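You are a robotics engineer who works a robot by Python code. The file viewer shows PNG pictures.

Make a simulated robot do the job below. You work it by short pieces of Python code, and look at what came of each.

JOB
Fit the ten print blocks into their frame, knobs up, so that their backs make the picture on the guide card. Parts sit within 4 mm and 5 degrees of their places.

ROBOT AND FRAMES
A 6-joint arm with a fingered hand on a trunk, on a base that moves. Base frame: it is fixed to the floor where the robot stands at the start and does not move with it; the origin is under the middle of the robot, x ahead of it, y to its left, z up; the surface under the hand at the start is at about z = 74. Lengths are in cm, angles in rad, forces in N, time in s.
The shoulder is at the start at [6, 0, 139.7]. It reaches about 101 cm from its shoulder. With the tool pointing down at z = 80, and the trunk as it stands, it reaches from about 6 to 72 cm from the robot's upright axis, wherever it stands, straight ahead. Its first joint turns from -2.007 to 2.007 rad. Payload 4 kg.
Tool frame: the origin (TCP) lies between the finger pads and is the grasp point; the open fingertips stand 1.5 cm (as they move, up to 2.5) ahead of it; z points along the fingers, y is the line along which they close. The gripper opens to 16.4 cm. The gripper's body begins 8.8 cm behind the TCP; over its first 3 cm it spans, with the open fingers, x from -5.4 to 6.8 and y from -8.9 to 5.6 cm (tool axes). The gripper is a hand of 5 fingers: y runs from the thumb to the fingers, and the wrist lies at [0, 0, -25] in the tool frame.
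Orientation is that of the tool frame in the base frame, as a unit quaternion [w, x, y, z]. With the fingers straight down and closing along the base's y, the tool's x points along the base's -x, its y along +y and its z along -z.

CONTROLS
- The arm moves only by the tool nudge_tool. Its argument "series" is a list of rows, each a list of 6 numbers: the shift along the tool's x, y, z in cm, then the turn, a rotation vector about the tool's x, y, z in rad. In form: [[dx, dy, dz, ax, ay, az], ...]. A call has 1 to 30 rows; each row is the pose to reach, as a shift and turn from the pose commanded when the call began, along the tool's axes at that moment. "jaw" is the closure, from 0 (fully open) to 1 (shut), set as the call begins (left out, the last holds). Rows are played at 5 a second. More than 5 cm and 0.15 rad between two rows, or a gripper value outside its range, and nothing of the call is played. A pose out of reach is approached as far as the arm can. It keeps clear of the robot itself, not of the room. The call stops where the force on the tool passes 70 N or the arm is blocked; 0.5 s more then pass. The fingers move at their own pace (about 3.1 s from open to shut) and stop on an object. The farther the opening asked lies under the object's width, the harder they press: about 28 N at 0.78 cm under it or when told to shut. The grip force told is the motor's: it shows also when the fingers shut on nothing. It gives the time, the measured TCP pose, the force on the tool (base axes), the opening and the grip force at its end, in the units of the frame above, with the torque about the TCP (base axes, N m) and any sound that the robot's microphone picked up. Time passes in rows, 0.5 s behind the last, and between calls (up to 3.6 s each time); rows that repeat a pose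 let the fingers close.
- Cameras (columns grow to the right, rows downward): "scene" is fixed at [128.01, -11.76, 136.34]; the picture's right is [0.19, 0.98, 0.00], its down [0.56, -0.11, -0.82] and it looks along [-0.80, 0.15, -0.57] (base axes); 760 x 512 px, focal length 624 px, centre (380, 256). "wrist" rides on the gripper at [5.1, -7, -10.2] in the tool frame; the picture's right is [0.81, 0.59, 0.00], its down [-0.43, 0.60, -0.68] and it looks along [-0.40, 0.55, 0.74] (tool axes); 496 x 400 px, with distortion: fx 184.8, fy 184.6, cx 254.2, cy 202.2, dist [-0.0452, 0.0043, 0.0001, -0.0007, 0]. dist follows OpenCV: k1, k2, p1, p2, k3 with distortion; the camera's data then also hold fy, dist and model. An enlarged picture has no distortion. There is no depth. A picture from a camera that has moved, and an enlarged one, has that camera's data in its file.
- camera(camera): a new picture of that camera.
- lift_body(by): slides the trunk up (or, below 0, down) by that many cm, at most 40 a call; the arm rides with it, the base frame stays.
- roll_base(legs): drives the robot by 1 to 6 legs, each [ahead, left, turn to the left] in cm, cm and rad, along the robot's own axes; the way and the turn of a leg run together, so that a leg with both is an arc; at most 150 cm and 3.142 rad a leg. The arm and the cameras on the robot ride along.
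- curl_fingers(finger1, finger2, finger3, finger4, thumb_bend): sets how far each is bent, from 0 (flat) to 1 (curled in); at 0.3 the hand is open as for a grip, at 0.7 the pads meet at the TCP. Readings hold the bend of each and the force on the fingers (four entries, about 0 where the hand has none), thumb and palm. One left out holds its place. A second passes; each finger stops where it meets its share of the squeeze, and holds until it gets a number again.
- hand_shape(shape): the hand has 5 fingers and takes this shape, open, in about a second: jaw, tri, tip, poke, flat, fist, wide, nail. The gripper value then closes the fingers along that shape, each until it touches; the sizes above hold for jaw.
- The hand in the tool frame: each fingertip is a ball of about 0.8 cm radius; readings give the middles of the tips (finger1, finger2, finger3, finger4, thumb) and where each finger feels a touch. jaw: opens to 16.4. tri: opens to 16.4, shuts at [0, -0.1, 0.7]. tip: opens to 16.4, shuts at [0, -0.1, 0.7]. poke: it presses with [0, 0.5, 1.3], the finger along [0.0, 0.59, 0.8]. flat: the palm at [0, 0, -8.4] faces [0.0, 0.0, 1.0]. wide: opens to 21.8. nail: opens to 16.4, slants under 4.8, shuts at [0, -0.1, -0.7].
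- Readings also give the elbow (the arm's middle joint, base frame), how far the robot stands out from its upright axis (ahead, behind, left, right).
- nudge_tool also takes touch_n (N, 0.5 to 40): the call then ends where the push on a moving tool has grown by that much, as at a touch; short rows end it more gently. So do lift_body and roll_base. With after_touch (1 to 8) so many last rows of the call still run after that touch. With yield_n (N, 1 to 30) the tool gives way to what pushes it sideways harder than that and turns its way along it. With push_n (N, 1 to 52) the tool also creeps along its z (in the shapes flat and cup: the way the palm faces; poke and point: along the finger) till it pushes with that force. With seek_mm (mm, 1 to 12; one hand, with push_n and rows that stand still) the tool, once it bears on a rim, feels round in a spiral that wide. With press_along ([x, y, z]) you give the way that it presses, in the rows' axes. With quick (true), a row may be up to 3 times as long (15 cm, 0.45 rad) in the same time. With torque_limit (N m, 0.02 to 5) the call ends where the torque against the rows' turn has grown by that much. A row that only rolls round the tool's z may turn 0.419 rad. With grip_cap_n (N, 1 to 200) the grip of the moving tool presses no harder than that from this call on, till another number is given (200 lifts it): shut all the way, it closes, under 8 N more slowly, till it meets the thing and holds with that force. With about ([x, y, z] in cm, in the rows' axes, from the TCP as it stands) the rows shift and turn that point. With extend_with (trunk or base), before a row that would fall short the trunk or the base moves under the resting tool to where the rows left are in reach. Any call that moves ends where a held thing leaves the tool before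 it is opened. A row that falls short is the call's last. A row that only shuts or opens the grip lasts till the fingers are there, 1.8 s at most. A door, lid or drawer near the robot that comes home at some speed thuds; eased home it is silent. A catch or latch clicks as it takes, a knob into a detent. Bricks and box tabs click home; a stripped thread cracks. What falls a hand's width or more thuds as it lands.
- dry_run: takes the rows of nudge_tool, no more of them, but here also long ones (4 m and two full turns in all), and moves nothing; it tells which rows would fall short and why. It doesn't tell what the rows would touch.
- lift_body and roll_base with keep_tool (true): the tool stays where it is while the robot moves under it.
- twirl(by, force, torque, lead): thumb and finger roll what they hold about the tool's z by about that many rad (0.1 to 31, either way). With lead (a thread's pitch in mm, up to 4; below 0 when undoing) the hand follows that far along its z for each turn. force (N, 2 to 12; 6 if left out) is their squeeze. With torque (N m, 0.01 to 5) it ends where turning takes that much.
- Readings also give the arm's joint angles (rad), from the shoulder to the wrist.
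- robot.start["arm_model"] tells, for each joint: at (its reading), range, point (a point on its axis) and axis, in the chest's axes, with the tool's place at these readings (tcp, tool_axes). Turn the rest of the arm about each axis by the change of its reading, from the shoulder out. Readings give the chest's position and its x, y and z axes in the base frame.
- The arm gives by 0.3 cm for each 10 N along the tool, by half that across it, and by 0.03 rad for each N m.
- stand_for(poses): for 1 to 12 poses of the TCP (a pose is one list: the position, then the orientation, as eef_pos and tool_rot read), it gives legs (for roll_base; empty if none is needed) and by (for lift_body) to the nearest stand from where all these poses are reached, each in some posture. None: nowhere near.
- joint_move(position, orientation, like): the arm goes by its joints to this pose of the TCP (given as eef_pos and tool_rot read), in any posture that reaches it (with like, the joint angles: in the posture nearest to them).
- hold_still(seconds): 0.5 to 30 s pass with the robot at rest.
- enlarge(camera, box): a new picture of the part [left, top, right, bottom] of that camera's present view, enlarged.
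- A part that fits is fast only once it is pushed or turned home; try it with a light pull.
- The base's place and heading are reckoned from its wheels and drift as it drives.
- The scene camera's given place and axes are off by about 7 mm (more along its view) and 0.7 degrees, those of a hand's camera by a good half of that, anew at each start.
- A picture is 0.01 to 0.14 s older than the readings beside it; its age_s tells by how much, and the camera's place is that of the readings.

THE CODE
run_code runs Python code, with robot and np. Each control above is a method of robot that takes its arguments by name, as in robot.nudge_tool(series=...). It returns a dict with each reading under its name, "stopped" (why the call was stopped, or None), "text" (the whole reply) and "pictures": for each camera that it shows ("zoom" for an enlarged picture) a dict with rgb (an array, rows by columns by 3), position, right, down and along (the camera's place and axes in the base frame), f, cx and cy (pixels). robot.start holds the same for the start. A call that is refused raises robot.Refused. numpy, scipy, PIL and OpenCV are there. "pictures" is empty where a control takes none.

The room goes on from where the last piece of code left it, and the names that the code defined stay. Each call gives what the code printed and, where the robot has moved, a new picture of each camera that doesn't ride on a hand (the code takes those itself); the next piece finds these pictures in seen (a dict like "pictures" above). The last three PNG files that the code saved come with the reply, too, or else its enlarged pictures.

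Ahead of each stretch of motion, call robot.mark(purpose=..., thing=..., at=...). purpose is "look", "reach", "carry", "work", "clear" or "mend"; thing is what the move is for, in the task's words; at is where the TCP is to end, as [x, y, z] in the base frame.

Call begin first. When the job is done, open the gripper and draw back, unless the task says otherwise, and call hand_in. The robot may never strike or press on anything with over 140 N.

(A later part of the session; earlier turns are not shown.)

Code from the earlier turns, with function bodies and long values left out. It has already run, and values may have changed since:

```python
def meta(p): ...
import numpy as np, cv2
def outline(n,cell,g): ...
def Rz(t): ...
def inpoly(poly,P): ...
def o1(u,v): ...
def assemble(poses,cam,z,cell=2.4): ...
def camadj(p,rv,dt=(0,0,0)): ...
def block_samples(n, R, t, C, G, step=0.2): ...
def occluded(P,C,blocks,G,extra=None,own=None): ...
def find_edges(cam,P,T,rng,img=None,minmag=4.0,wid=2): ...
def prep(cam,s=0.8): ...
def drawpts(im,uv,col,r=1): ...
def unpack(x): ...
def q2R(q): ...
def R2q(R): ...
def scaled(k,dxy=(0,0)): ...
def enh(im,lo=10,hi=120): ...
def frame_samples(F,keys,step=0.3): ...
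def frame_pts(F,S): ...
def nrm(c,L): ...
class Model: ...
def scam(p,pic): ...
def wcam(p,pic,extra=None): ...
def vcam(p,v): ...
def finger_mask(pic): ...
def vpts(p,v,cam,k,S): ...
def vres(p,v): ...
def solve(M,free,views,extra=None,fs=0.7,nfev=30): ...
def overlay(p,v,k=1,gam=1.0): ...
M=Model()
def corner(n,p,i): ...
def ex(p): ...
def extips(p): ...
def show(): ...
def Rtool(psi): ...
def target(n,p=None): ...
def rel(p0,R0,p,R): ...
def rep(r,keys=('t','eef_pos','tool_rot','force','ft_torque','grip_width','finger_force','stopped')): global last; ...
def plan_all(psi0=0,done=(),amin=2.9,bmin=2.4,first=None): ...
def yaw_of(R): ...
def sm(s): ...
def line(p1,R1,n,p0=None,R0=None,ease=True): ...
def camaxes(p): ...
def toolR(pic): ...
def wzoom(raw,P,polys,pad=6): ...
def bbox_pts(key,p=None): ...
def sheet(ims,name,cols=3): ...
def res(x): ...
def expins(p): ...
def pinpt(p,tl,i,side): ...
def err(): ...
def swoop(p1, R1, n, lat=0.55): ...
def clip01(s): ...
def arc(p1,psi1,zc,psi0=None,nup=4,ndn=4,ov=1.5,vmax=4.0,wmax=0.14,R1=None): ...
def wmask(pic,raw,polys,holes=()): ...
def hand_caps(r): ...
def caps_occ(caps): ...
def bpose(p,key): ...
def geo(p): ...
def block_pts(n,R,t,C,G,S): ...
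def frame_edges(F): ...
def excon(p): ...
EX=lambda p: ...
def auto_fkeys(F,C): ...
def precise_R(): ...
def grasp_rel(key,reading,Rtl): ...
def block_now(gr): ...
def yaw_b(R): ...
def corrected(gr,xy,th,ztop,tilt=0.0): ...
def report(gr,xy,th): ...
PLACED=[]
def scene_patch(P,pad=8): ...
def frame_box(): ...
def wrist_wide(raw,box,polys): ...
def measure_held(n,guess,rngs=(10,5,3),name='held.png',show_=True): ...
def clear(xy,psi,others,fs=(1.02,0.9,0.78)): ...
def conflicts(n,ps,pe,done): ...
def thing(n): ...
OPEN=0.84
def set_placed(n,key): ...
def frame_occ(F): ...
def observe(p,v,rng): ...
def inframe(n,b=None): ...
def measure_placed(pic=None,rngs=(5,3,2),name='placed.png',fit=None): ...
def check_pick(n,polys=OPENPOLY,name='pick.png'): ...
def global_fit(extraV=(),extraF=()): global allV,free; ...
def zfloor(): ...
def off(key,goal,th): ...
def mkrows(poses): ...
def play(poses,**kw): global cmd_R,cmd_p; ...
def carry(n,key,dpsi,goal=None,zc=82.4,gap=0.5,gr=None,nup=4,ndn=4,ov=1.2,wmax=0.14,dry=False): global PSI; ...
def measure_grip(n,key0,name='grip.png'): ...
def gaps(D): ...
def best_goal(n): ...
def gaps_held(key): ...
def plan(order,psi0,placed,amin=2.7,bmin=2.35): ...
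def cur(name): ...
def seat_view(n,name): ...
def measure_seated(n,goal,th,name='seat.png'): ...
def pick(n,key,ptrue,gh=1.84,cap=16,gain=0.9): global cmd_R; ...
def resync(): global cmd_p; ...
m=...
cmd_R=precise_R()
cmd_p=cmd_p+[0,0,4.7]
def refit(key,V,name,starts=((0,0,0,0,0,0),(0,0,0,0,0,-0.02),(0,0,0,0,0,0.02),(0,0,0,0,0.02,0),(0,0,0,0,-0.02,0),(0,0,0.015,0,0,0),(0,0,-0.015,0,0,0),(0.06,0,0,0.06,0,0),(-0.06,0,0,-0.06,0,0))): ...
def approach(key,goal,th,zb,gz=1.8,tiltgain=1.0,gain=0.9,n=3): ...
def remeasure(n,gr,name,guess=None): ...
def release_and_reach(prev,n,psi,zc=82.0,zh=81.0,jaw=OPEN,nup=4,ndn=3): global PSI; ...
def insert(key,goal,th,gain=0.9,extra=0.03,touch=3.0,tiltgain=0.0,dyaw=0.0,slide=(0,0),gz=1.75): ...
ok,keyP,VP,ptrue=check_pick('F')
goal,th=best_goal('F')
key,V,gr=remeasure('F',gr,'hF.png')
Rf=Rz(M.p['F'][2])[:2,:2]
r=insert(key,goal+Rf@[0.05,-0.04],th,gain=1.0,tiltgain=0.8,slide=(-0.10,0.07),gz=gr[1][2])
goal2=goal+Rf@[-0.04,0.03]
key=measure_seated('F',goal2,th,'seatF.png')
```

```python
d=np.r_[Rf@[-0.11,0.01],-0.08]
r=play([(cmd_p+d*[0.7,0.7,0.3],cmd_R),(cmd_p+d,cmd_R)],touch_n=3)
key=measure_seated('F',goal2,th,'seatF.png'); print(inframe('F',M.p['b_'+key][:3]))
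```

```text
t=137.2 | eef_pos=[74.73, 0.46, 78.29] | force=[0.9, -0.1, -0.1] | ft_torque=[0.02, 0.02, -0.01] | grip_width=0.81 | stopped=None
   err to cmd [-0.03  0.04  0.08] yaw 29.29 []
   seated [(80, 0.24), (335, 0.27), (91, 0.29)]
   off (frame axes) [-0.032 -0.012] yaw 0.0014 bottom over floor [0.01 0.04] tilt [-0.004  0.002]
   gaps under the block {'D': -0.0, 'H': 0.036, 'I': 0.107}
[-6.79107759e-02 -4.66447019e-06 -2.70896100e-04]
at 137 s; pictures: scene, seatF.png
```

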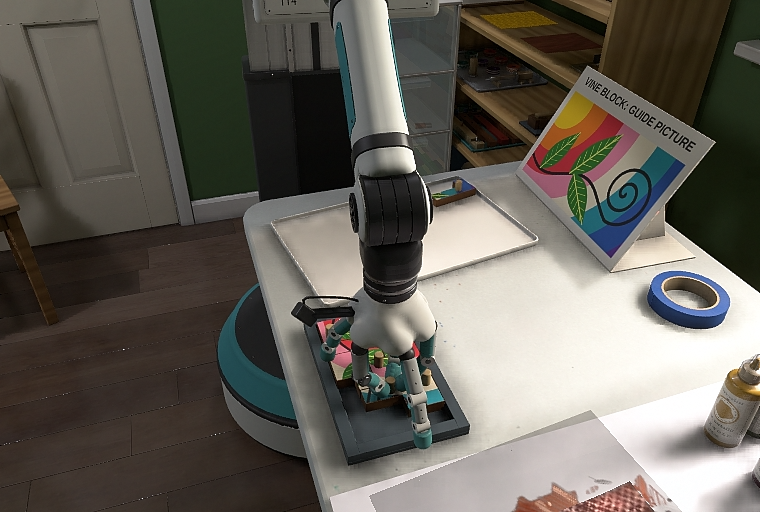

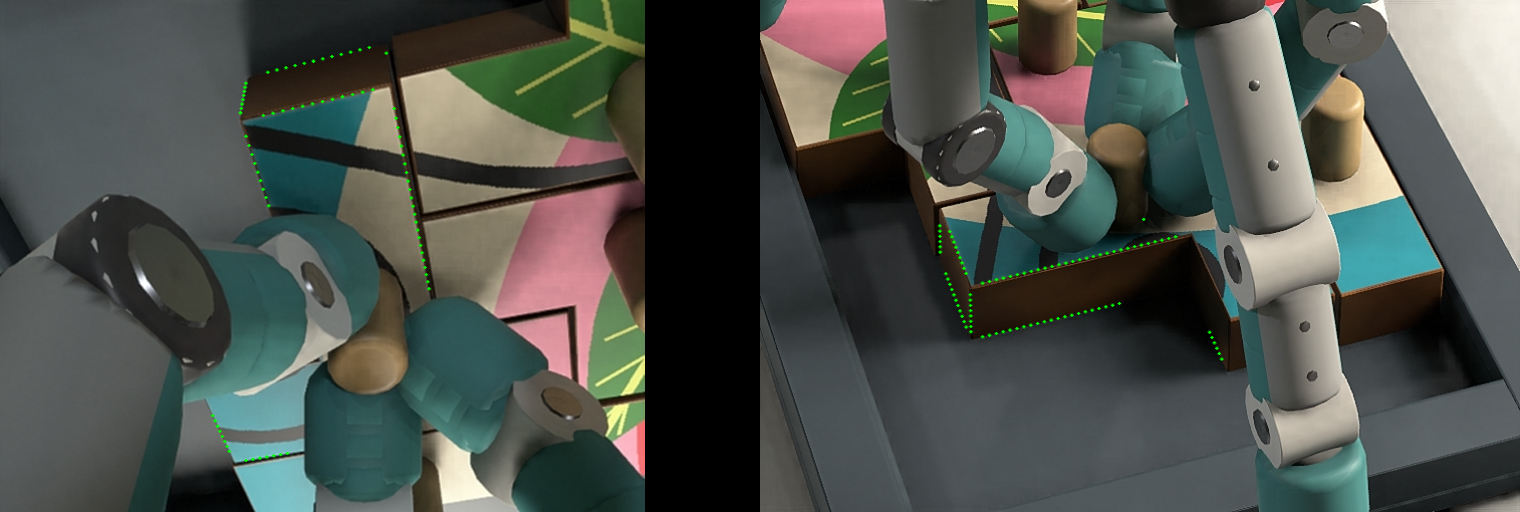

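```python
set_placed('F',key); PSI=yaw_of(cmd_R); print(PSI)
for ps in range(15,55,5): print(ps,ps-103,np.round(clear(target('G'),ps-103.1,[target(m) for m in PLACED]),1))
xy=M.p['b_G'][:2]; psi=33
path=arc(np.r_[xy,89.5],psi,82.0,nup=4,ndn=12,ov=1.0)
# the rise to the last height runs along with the travel
n=len(path); path=arc(np.r_[xy,82.0],psi,82.0,nup=4,ndn=0,ov=1.0); n=len(path)
path=[(p+[0,0,7.5*sm(clip01((i+1-3)/(n-3)))],R) for i,(p,R) in enumerate(path)]
d=robot.dry_run(series=mkrows(path))['text']; print(n,d.split('\n')[0]); assert 'every row is in reach' in d
robot.mark(purpose='clear',thing=thing('F'),at=[float(a) for a in cmd_p])
r=play([(cmd_p,cmd_R)]*2,jaw=OPEN); assert r['grip_width']>1.8
robot.mark(purpose='reach',thing=thing('G'),at=[float(xy[0]),float(xy[1]),77.9])
r=play(path); PSI=psi
r=robot.lift_body(by=-8.4); rep(r); print(r['chest position']); cmd_p=cmd_p+[0,0,-8.4]; resync()
vP=measure_placed()
ok,keyP,VP,ptrue=check_pick('G'); print(ok,ptrue,cmd_p,np.round(precise_R()[:,2],4))
```

```text
29.48622566962308
15 -88 [0.6 4.6]
20 -83 [0.9 4.8]
25 -78 [1.7 5. ]
30 -73 [2.5 5.1]
35 -68 [3.1 4.9]
40 -63 [2.3 4.7]
45 -58 [1.8 4.5]
50 -53 [1.3 4.3]
20 every row is in reach
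t=138.8 | eef_pos=[74.75, 0.46, 78.29] | force=[-0.8, -0.3, 0.2] | ft_torque=[-0.03, 0.01, -0.01] | grip_width=2.7 | stopped=None
   err to cmd [-0.01  0.04  0.08] yaw 29.29 []
t=143.2 | eef_pos=[25.64, 24.69, 89.54] | force=[-0.3, 0.5, -0.6] | ft_torque=[0.05, -0.03, 0.01] | grip_width=2.7 | stopped=None
   err to cmd [-0.07  0.1   0.04] yaw 33.1 []
t=144.8 | eef_pos=[25.66, 24.49, 81.3] | tool_rot=[0.0, -0.285, 0.959, 0.0] | force=[0.7, 0.1, -1.1] | ft_torque=[0.0, -0.01, -0.01] | grip_width=2.7 | finger_force=0.0 | stopped=None
[-0.03, 0.27, 116.79]
   frame edge residuals px {'top+x': -0.93, 'top+y': 0.1, 'top-x': 0.11, 'top-y': 0.15} blocks 0.22
    B off (frame axes) cm, rad [-0.05   0.009 -0.004]
    A off (frame axes) cm, rad [-0.026  0.047  0.009]
    J off (frame axes) cm, rad [-0.082  0.019  0.006]
    I off (frame axes) cm, rad [-0.083 -0.04  -0.01 ]
    H off (frame axes) cm, rad [-0.023 -0.021 -0.014]
    C off (frame axes) cm, rad [0.025 0.025 0.013]
    D off (frame axes) cm, rad [-0.016 -0.019  0.006]
    F off (frame axes) cm, rad [-0.068  0.001 -0.002]
   pick G moved [-0.013  0.004  0.002] e [-0.001  0.     0.    -0.029 -0.044 -0.044] [(206, 0.26), (225, 0.2)]
True [25.6314889  24.44619955 81.2555727 ] [25.65867875 24.58326635 81.22163887] [-0.0014  0.0021 -1.    ]
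at 145 s; pictures: scene, placed.png, pick.png
```

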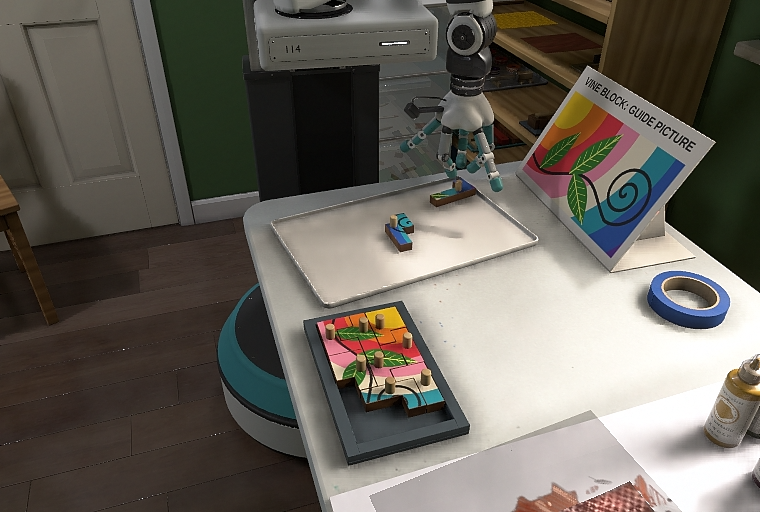

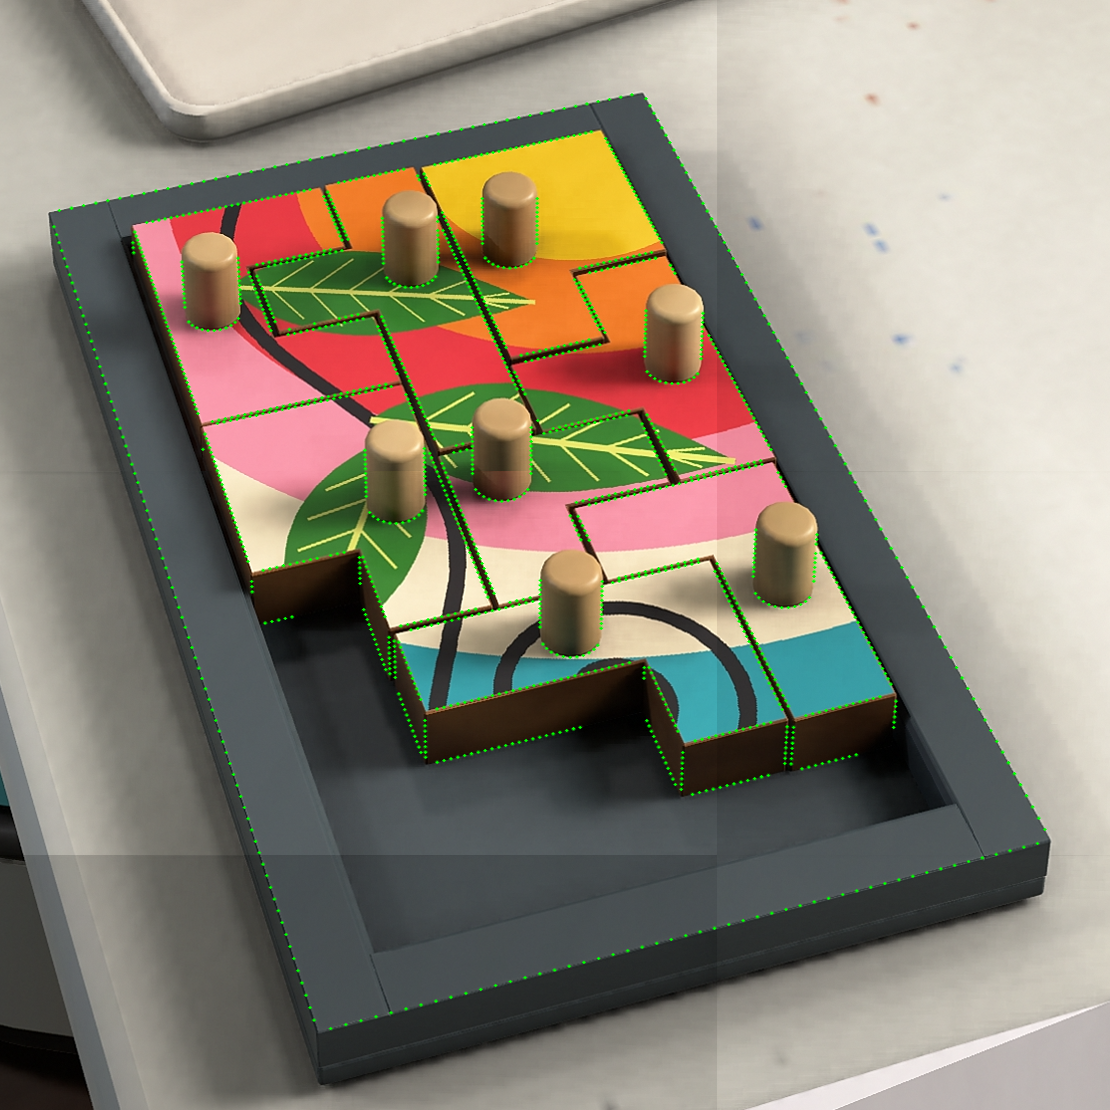

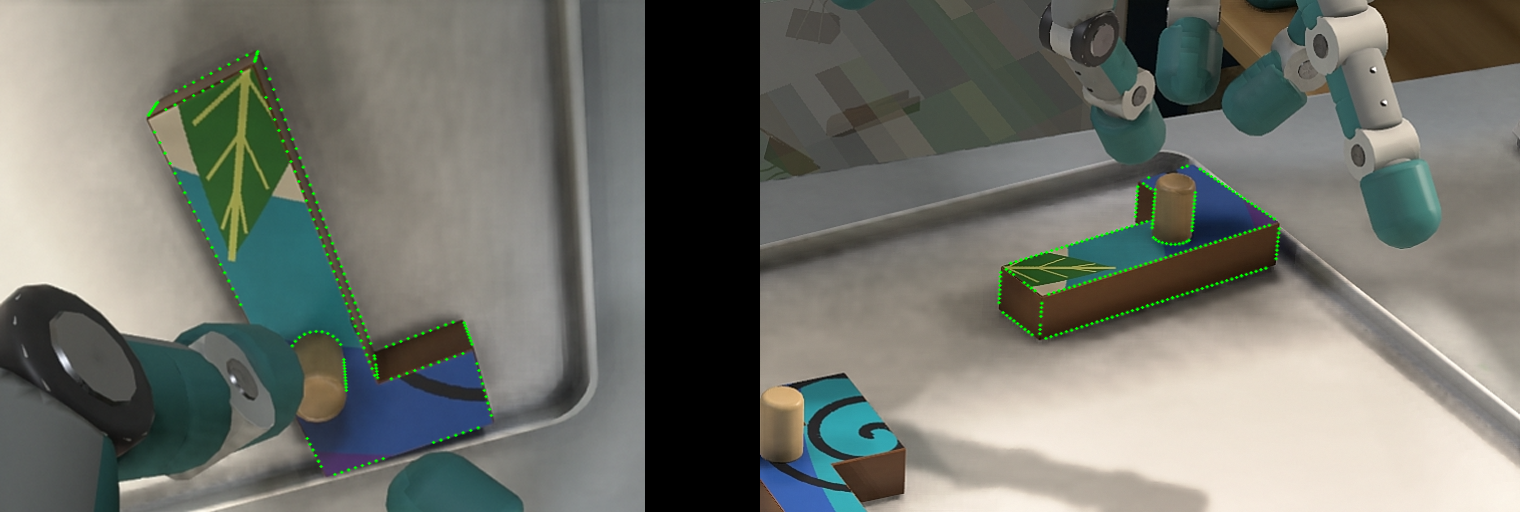

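```python
gr=pick('G',keyP,ptrue,gh=1.84)
goal,th=best_goal('G')
r=carry('G',keyP,-103,goal=goal,gr=gr,gap=0.75,zc=82.6,nup=4,ndn=4)
print(r['joint angles'],np.round(clear(target('G'),PSI,[target(m) for m in PLACED]),1))
key,V,gr=remeasure('G',gr,'hG.png')
```

```text
t=146.7 | eef_pos=[25.77, 24.69, 77.8] | force=[0.5, -1.3, -0.1] | ft_torque=[-0.01, 0.0, 0.01] | grip_width=2.7 | stopped=None
   err to cmd [ 0.09  0.   -0.03] yaw 33.24 []
t=148.2 | eef_pos=[25.67, 24.6, 77.67] | force=[-0.2, -0.6, 0.2] | ft_torque=[-0.05, 0.0, 0.03] | grip_width=0.87 | stopped=None
   err to cmd [-0.01 -0.09 -0.16] yaw 33.24 []
    [0.13, 0.68, 0.68, 0.12, 0.68] [0.1, 6.2, 6.5, 0.0, 10.1, 0.0] aim [25.65 24.57 77.86]
   grip [-0.103  0.134  0.042  0.078 -0.008 -0.   ] e [ 0.009  0.028 -0.005] [(186, 0.19), (186, 0.23)]
   in hand [0.04 0.1  1.56]
   goal offset [-0.003 -0.026  0.003] least gap 0.056 least of rest 0.056
   rows 24 psi -72.6
    every row is in reach
t=153.4 | eef_pos=[77.69, -3.91, 80.43] | force=[-0.9, -0.5, -0.1] | ft_torque=[-0.01, 0.0, 0.01] | grip_width=0.87 | stopped=None
   err to cmd [0.11 0.08 0.11] yaw -72.34 []
    [0.27, 0.68, 0.68, 0.27, 0.68] [0.1, 8.5, 9.2, 0.0, 14.0, 0.0] [8.98, -2.87, 0.49] [-9.03, -2.84, 0.53]
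[0.054, 1.279, 0.0, 0.84, -0.003, 1.018, -0.36] [2.6 5. ]
   held Gh39 [ 7.7668e+01 -3.7780e+00  1.0800e-01  7.8685e+01  1.0000e-02  5.0000e-03] sd [0.017 0.012 0.003 0.03  0.008 0.008] e [ 0.001 -0.001 -0.     0.029  0.015  0.059] [(183, 0.26), (304, 0.27), (113, 0.22)]
   refit [ 7.7664e+01 -3.7830e+00  1.0700e-01  7.8678e+01  1.4000e-02  6.0000e-03] [207, 207, 207, 207, 207, 207] [(186, 0.18), (304, 0.26), (112, 0.14)]
   off (frame axes) [0.01  0.164] yaw -0.0081 bottom over floor [2.24 2.32] tilt [ 0.006 -0.014]
   gaps under the block {'F': -0.058, 'I': -0.139, 'wall': 0.076}
at 153 s; pictures: scene, grip.png, hG.png
```

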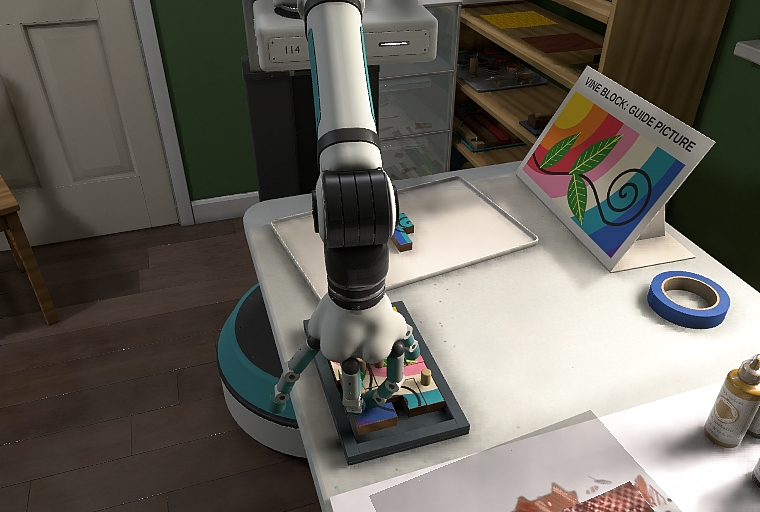

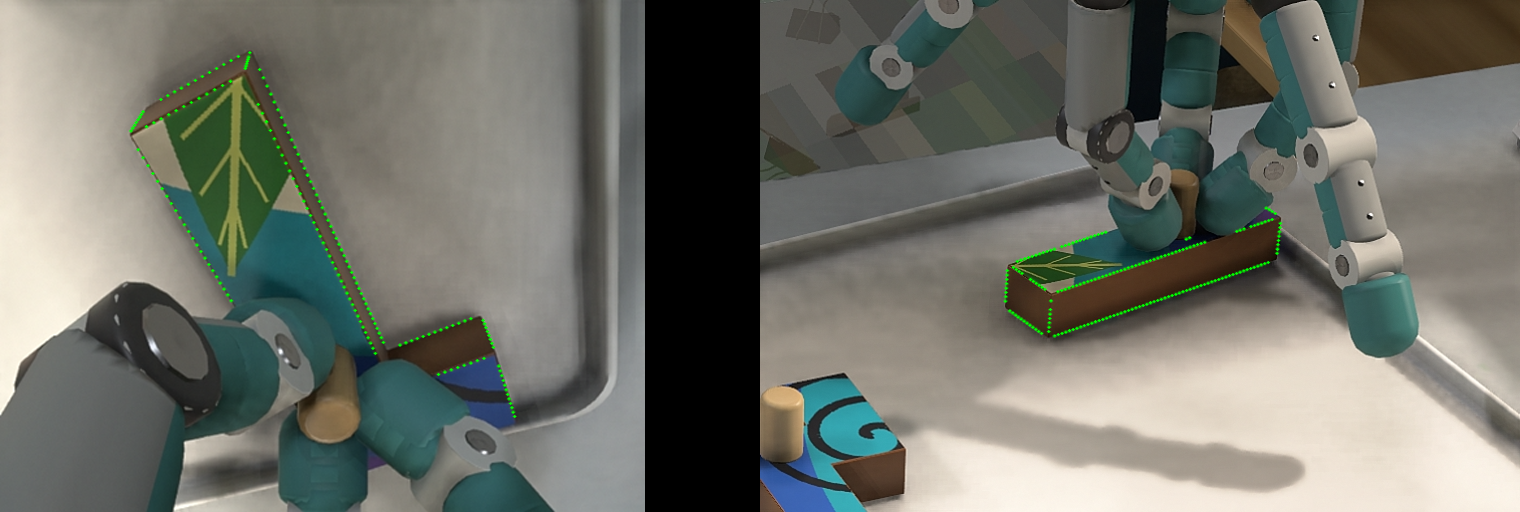

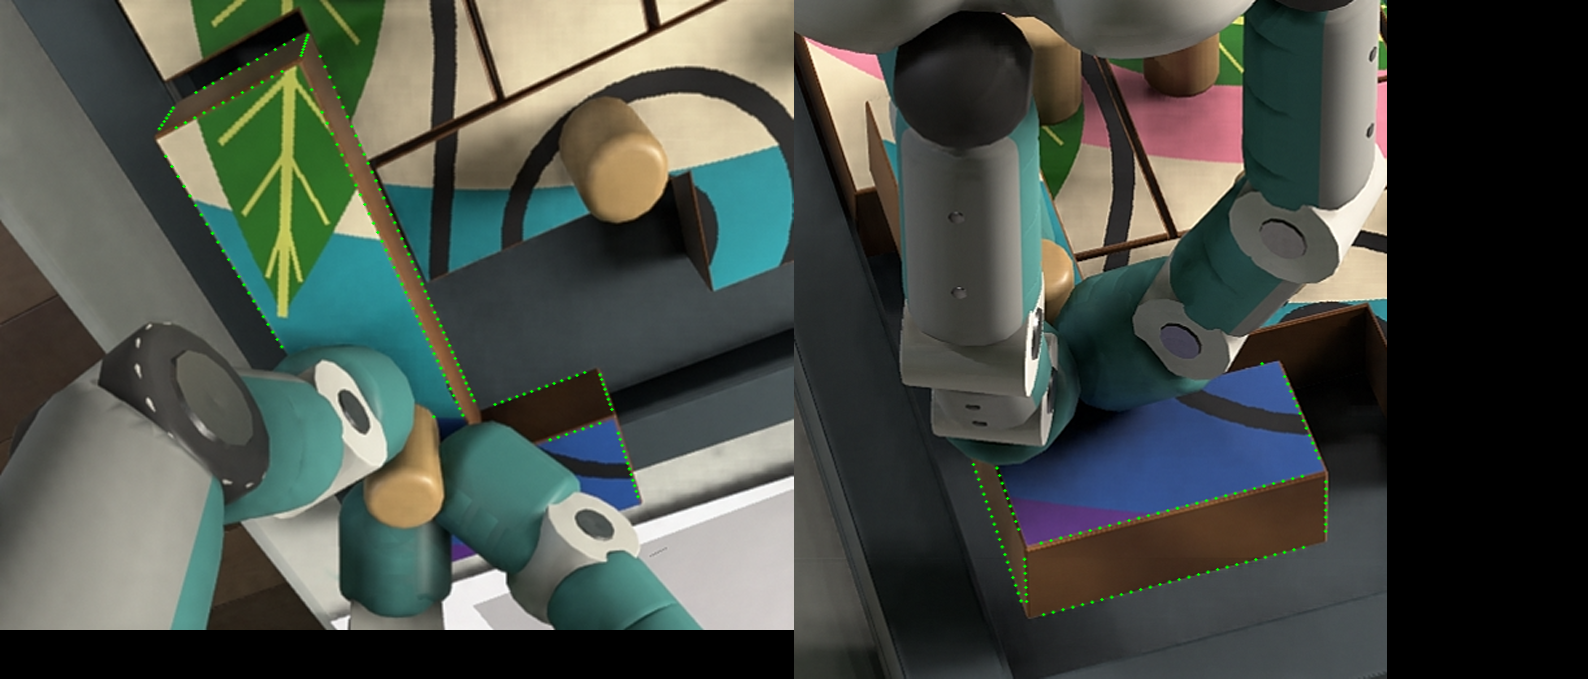

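```python
Rf=Rz(M.p['F'][2])[:2,:2]
goal=target('G')+Rf@[0.015,-0.05]; th=M.p['F'][2]+0.002
r=approach(key,goal,th,1.6+0.25,gz=gr[1][2])
key,V,gr=remeasure('G',gr,'hG2.png')
```

```text
correction [ 0.009 -0.126 -0.425] 0.0072
t=154.5 | eef_pos=[77.59, -4.06, 79.98] | force=[0.4, 0.6, 0.0] | ft_torque=[-0.03, 0.01, 0.0] | grip_width=0.86 | stopped=None
   err to cmd [-0.    0.06  0.09] yaw -72.34 []
   held Gh40 [ 7.7705e+01 -3.8980e+00  1.1000e-01  7.8319e+01  5.0000e-03 -5.0000e-03] sd [0.017 0.012 0.004 0.031 0.008 0.009] e [ 0.001  0.     0.    -0.029  0.076  0.023] [(178, 0.26), (298, 0.26), (111, 0.2)]
   refit [ 7.7706e+01 -3.9000e+00  1.1000e-01  7.8318e+01  7.0000e-03 -5.0000e-03] [193, 193, 193, 193, 193, 193] [(182, 0.23), (298, 0.26), (114, 0.18)]
   off (frame axes) [0.033 0.056] yaw -0.0047 bottom over floor [1.87 1.96] tilt [-0.005 -0.007]
   gaps under the block {'F': 0.085, 'I': 0.005, 'wall': 0.041}
at 154 s; pictures: scene, hG2.png
```

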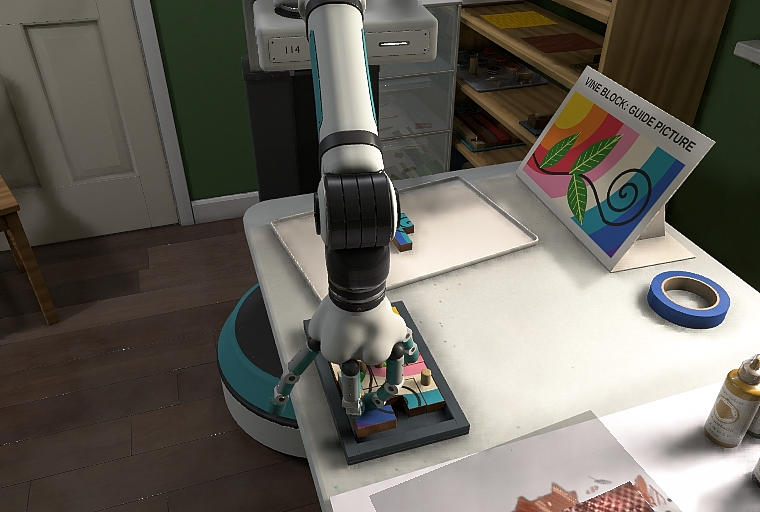

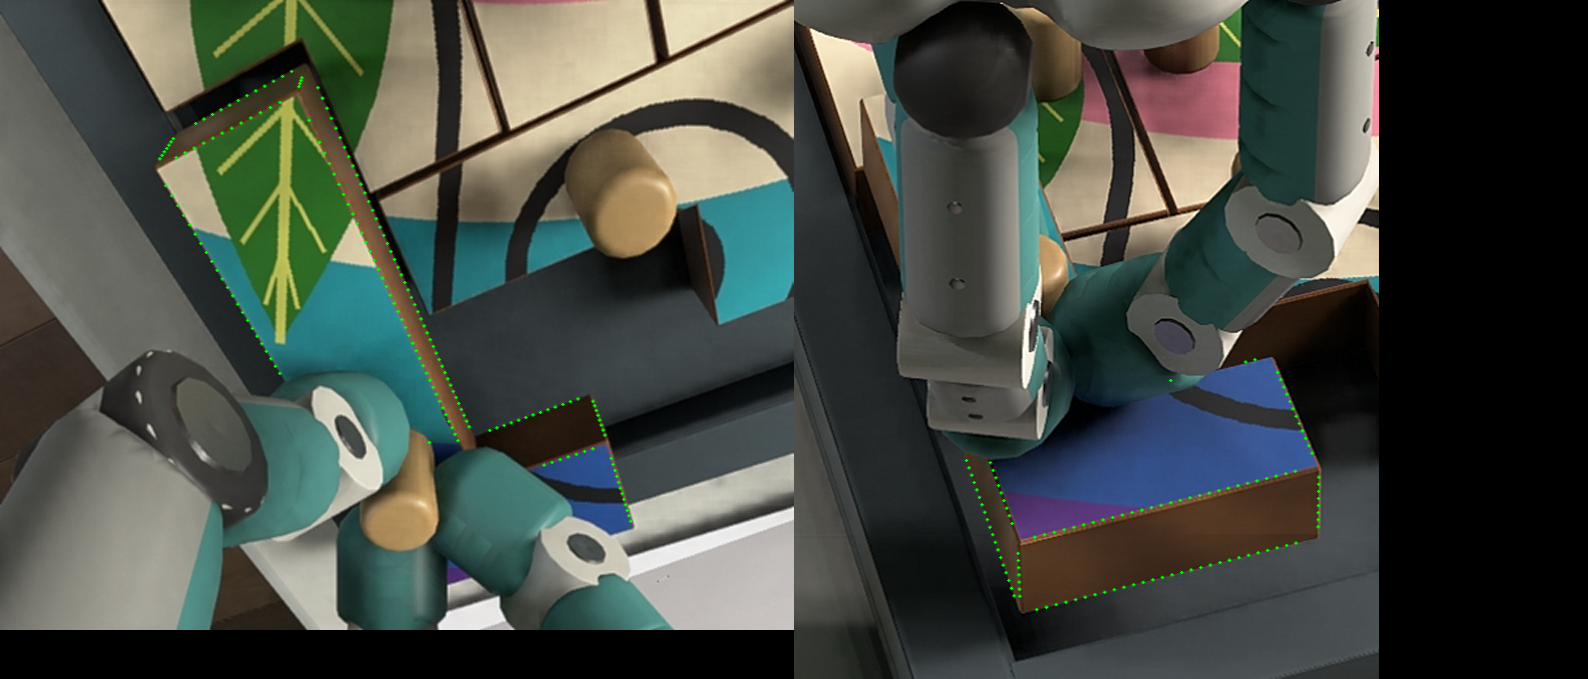

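```python
r=insert(key,goal,th,gain=1.0,tiltgain=0.5,gz=gr[1][2],extra=0.06); print(r['finger forces'],r['bend'])
key=measure_seated('G',goal,th,'seatG.png'); print(inframe('G',M.p['b_'+key][:3]))
```

```text
correction [-0.019 -0.051  0.   ] 0.0047 down 1.98
t=156.9 | eef_pos=[77.59, -4.18, 78.04] | force=[0.4, 0.0, 1.4] | ft_torque=[0.04, 0.04, 0.0] | grip_width=0.86 | stopped=stopped in row 8: the force on the tool changed by as much as was asked; the commanded pose now lies on the row's line, as far along as the tool got
   err to cmd [ 0.02 -0.01  0.  ] yaw -71.86 []
[0.0, 9.3, 9.4, 0.0, 13.8, 0.0] [0.27, 0.68, 0.68, 0.27, 0.68]
   seated [(126, 0.33), (260, 0.33), (53, 0.22)]
   off (frame axes) [-0.076 -0.042] yaw -0.0033 bottom over floor [0.02 0.04] tilt [ 0.001 -0.004]
   gaps under the block {'F': 0.188, 'I': 0.109, 'wall': 0.006}
[-0.05970006 -0.09657997 -0.00125565]
at 157 s; pictures: scene, seatG.png
```

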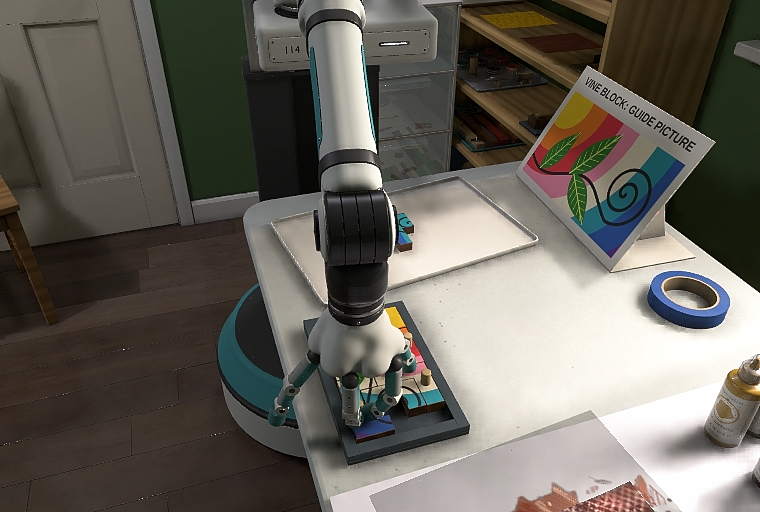

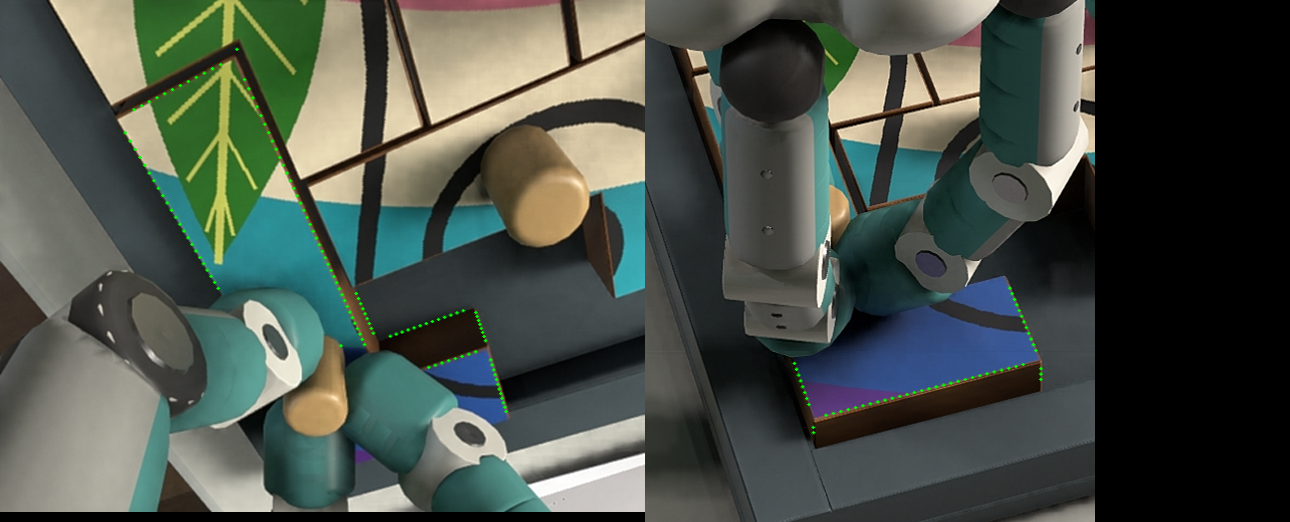

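```python
set_placed('G',key); PSI=yaw_of(cmd_R)
for ps in range(-85,-20,5): print(ps,ps+86.4,np.round(clear(target('E'),ps+86.4,[target(m) for m in PLACED]),1))
r=release_and_reach('G','E',-58,zc=82.1)
vP=measure_placed()
ok,keyP,VP,ptrue=check_pick('E'); print(ok,ptrue,cmd_p,np.round(precise_R()[:,2],4))
```

```text
-85 1.4000000000000057 [0.6 3.5]
-80 6.400000000000006 [0.9 3.6]
-75 11.400000000000006 [1.7 3.7]
-70 16.400000000000006 [2.4 3.6]
-65 21.400000000000006 [3.2 3.4]
-60 26.400000000000006 [4.  3.3]
-55 31.400000000000006 [4.4 3.1]
-50 36.400000000000006 [4.1 3. ]
-45 41.400000000000006 [3.9 2.9]
-40 46.400000000000006 [3.7 2.8]
-35 51.400000000000006 [3.7 2.7]
-30 56.400000000000006 [3.7 2.7]
-25 61.400000000000006 [3.9 2.7]
   rows 19
    every row is in reach
t=158.6 | eef_pos=[77.59, -4.21, 78.02] | force=[0.1, -0.7, 0.2] | ft_torque=[-0.01, -0.03, 0.0] | grip_width=2.69 | stopped=None
   err to cmd [ 0.02 -0.04 -0.02] yaw -71.86 []
t=162.7 | eef_pos=[36.18, 9.35, 81.03] | force=[-0.6, 0.3, 0.0] | ft_torque=[-0.07, -0.03, -0.01] | grip_width=2.69 | stopped=None
   err to cmd [0.01 0.02 0.03] yaw -58.05 []
   frame edge residuals px {'top+x': -1.1, 'top+y': 0.11, 'top-x': 0.12, 'top-y': 0.17} blocks 0.22
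    B off (frame axes) cm, rad [-0.052  0.009 -0.004]
    A off (frame axes) cm, rad [-0.026  0.047  0.009]
    J off (frame axes) cm, rad [-0.083  0.02   0.006]
    I off (frame axes) cm, rad [-0.082 -0.041 -0.009]
    H off (frame axes) cm, rad [-0.023 -0.022 -0.014]
    C off (frame axes) cm, rad [0.026 0.025 0.013]
    D off (frame axes) cm, rad [-0.016 -0.019  0.006]
    F off (frame axes) cm, rad [-0.068  0.004 -0.002]
    G off (frame axes) cm, rad [-0.082 -0.084 -0.001]
   pick E moved [0.004 0.002 0.001] e [ 0.001  0.002  0.001 -0.083  0.05  -0.037] [(150, 0.21), (209, 0.21)]
True [36.09710904  9.3998433  80.99282341] [36.16888347  9.33102659 81.        ] [-3.e-04 -0.e+00 -1.e+00]
at 163 s; pictures: scene, placed.png, pick.png
```

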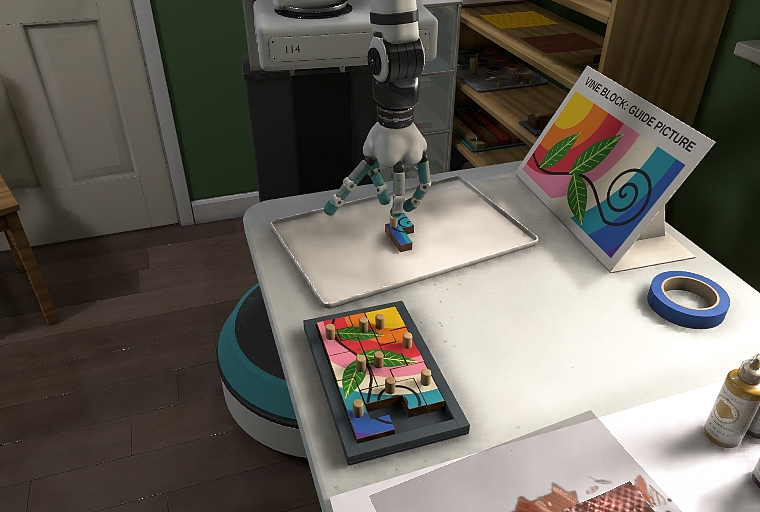

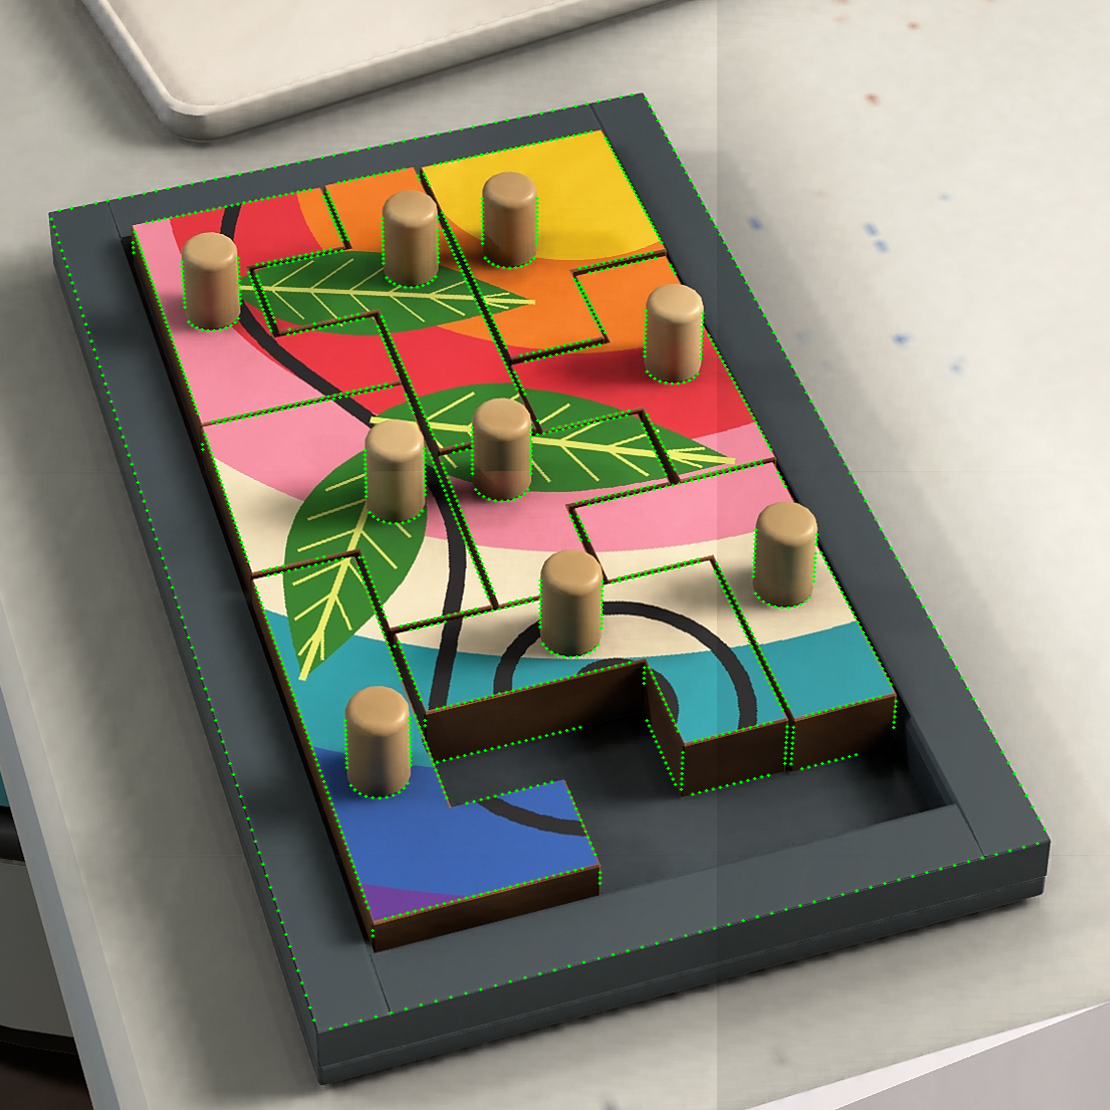

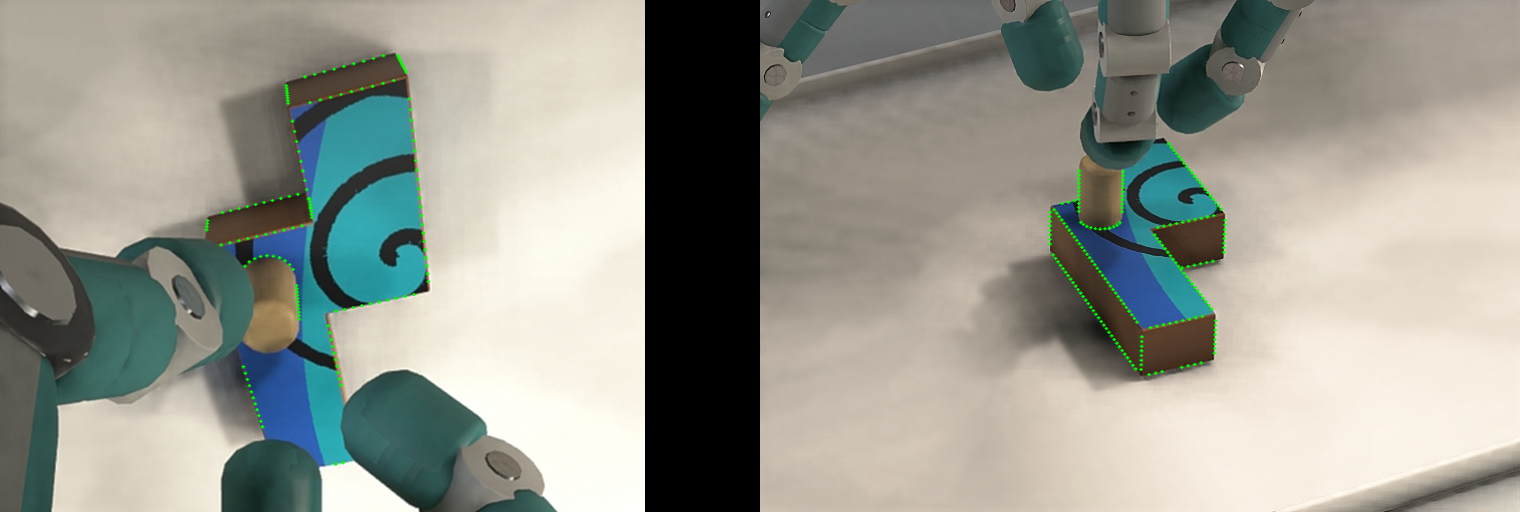

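```python
gr=pick('E',keyP,ptrue,gh=1.84)
goal,th=best_goal('E')
r=carry('E',keyP,86,goal=goal,gr=gr,gap=0.75,zc=82.6,nup=4,ndn=4)
print(r['joint angles'],np.round(clear(target('E'),PSI,[target(m) for m in PLACED]),1))
key,V,gr=remeasure('E',gr,'hE.png')
```

```text
t=164.6 | eef_pos=[36.16, 9.24, 77.75] | force=[0.3, 0.4, -1.0] | ft_torque=[-0.01, 0.0, -0.02] | grip_width=2.69 | stopped=None
   err to cmd [-0.05 -0.07 -0.12] yaw -58.05 []
t=166.1 | eef_pos=[36.14, 9.24, 77.75] | force=[-0.1, 0.1, 0.2] | ft_torque=[-0.05, -0.01, 0.01] | grip_width=0.77 | stopped=None
   err to cmd [-0.07 -0.07 -0.12] yaw -58.0 []
    [0.11, 0.68, 0.68, 0.11, 0.68] [0.0, 5.9, 8.0, 0.1, 11.1, 0.0] aim [36.15  9.38 77.86]
   grip [-0.017  0.054 -0.024  0.058  0.     0.008] e [-0.005  0.047  0.019] [(117, 0.19), (189, 0.19)]
   in hand [0.03 0.09 1.65]
   goal offset [-0.045 -0.051 -0.01 ] least gap 0.078 least of rest 0.078
   rows 20 psi 29.8
    every row is in reach
t=170.7 | eef_pos=[79.55, 1.11, 80.41] | force=[-0.2, -0.6, 0.0] | ft_torque=[0.01, -0.03, -0.01] | grip_width=0.81 | stopped=None
   err to cmd [0.01 0.09 0.01] yaw 29.91 []
    [0.17, 0.68, 0.68, 0.27, 0.68] [0.0, 5.9, 8.0, 0.0, 11.5, 0.0] [10.03, -3.37, -0.03] [-8.9, -2.92, 0.5]
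[-0.012, 1.375, 0.0, 0.651, 0.003, 1.112, -2.082] [4.5 3.2]
   held Eh44 [ 7.9558e+01  1.1980e+00  9.0000e-02  7.8701e+01 -4.0000e-03  2.1000e-02] sd [0.029 0.022 0.007 0.039 0.009 0.01 ] e [-0.002 -0.    -0.001  0.014 -0.062 -0.105] [(116, 0.4), (352, 0.26), (97, 0.34)]
   refit [ 7.9567e+01  1.1940e+00  9.0000e-02  7.8700e+01 -2.0000e-03  2.8000e-02] [88, 95, 96, 88, 95, 90] [(101, 0.31), (352, 0.3), (97, 0.3)]
   off (frame axes) [0.072 0.106] yaw -0.0129 bottom over floor [2.27 2.4 ] tilt [0.028 0.002]
   gaps under the block {'D': 0.209, 'wall': -0.051, 'F': -0.034, 'G': 0.033}
at 171 s; pictures: scene, grip.png, hE.png
```

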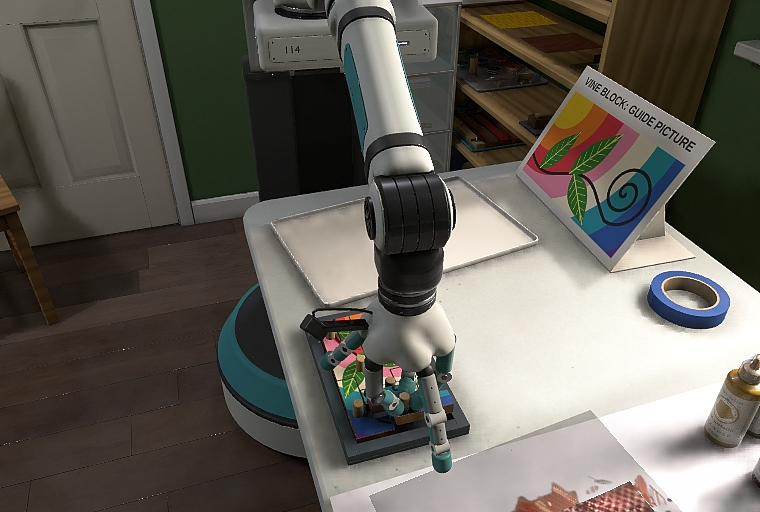

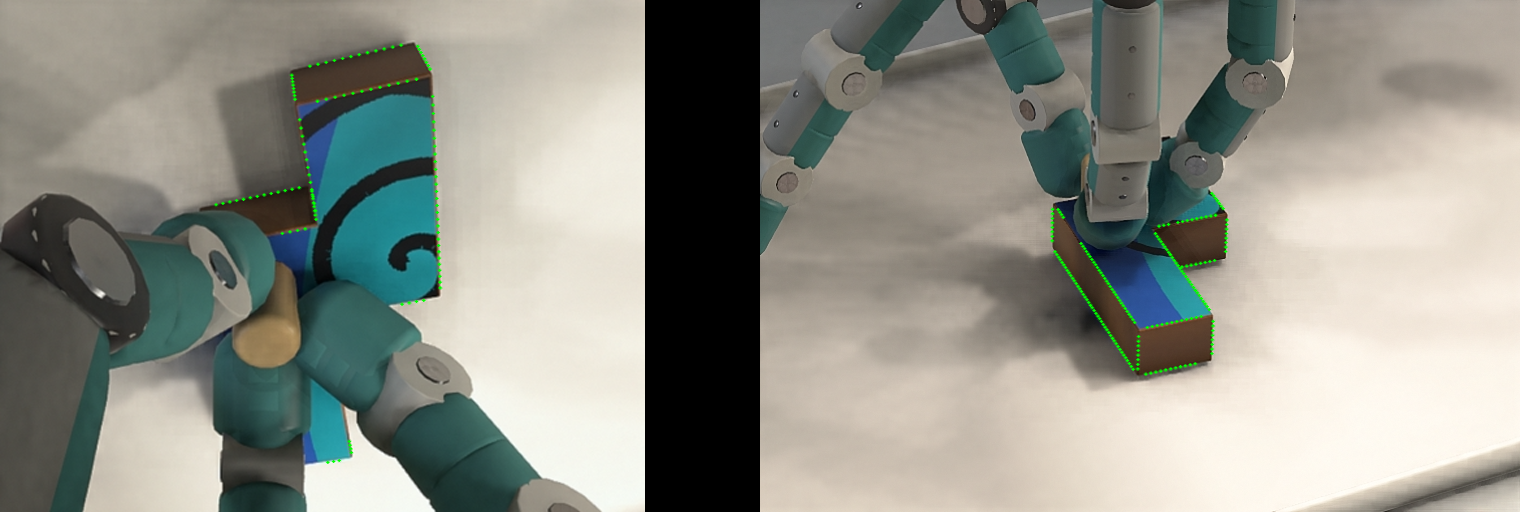

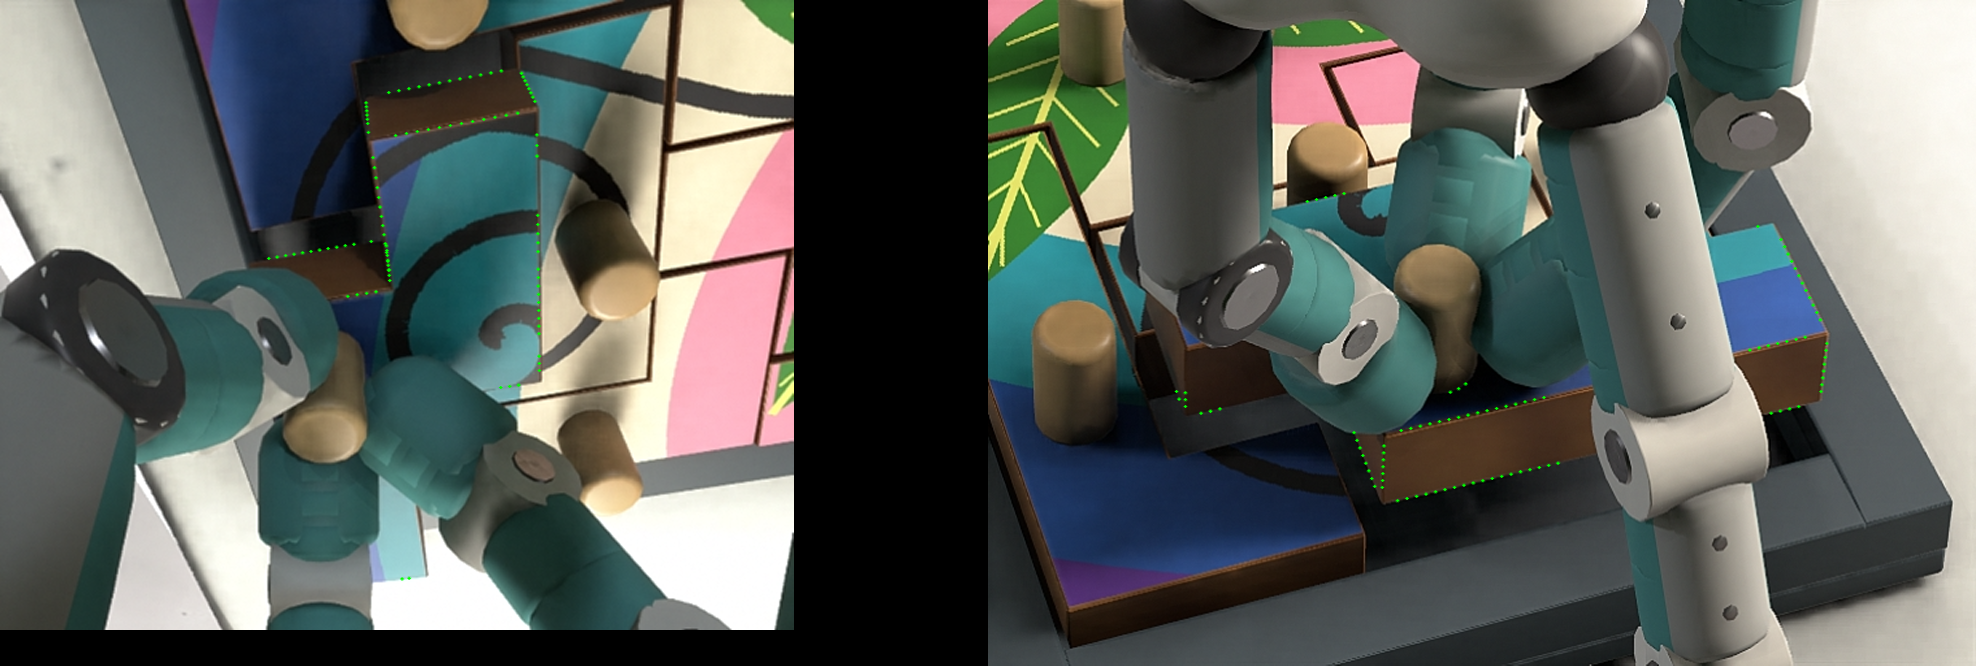

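```python
r=approach(key,goal,th,1.6+0.25,gz=gr[1][2])
key,V,gr=remeasure('E',gr,'hE2.png')
for v in (V[0],V[2]):
    k,S,e,nv=v['obs'][0]; rr=vres(M.p,v)/v.get('w',1)
    print([(int(a),int(b),int((m:=(S[:,0]==a)&(S[:,1]==b)).sum()),round(float(np.median(rr[m])),2)) for a,b in sorted(set(map(tuple,S[:,:2])))])
```

```text
correction [-0.136 -0.108 -0.447] 0.0129
t=171.9 | eef_pos=[79.52, 0.79, 80.04] | force=[-0.1, 0.1, 0.1] | ft_torque=[0.02, 0.0, -0.02] | grip_width=0.8 | stopped=None
   err to cmd [ 0.11 -0.12  0.09] yaw 30.73 []
   held Eh45 [ 7.9505e+01  9.5500e-01  1.1400e-01  7.8263e+01 -1.0000e-03 -0.0000e+00] sd [0.027 0.021 0.007 0.036 0.008 0.009] e [ 0.     0.    -0.001 -0.009  0.053 -0.016] [(104, 0.37), (327, 0.22), (101, 0.32)]
   refit [ 7.9504e+01  9.5700e-01  1.1600e-01  7.8261e+01 -1.0000e-03 -0.0000e+00] [105, 105, 105, 104, 105, 104] [(102, 0.32), (327, 0.21), (101, 0.27)]
   off (frame axes) [ 0.017 -0.126] yaw 0.0132 bottom over floor [1.85 1.86] tilt [-0.     0.001]
   gaps under the block {'D': 0.069, 'wall': 0.124, 'F': 0.121, 'G': -0.007}
[(0, 0, 12, -0.79), (0, 1, 13, -0.17), (0, 2, 4, 0.9), (0, 4, 2, -0.05), (0, 5, 5, -1.52), (0, 6, 3, -0.7), (0, 7, 25, -0.38), (1, 0, 4, 0.22), (1, 2, 12, 0.41), (2, 0, 7, 1.65), (2, 1, 8, -0.69), (2, 2, 7, 0.07)]
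[(0, 3, 23, -0.22), (0, 4, 12, -0.18), (0, 5, 1, 1.29), (0, 7, 8, 0.29), (1, 0, 4, 0.22), (1, 1, 1, 0.47), (1, 2, 8, -0.02), (1, 3, 22, 0.04), (2, 1, 3, 0.6), (2, 3, 7, 1.24), (2, 4, 8, 0.32), (4, 0, 4, 0.89)]
at 172 s; pictures: scene, hE2.png
```

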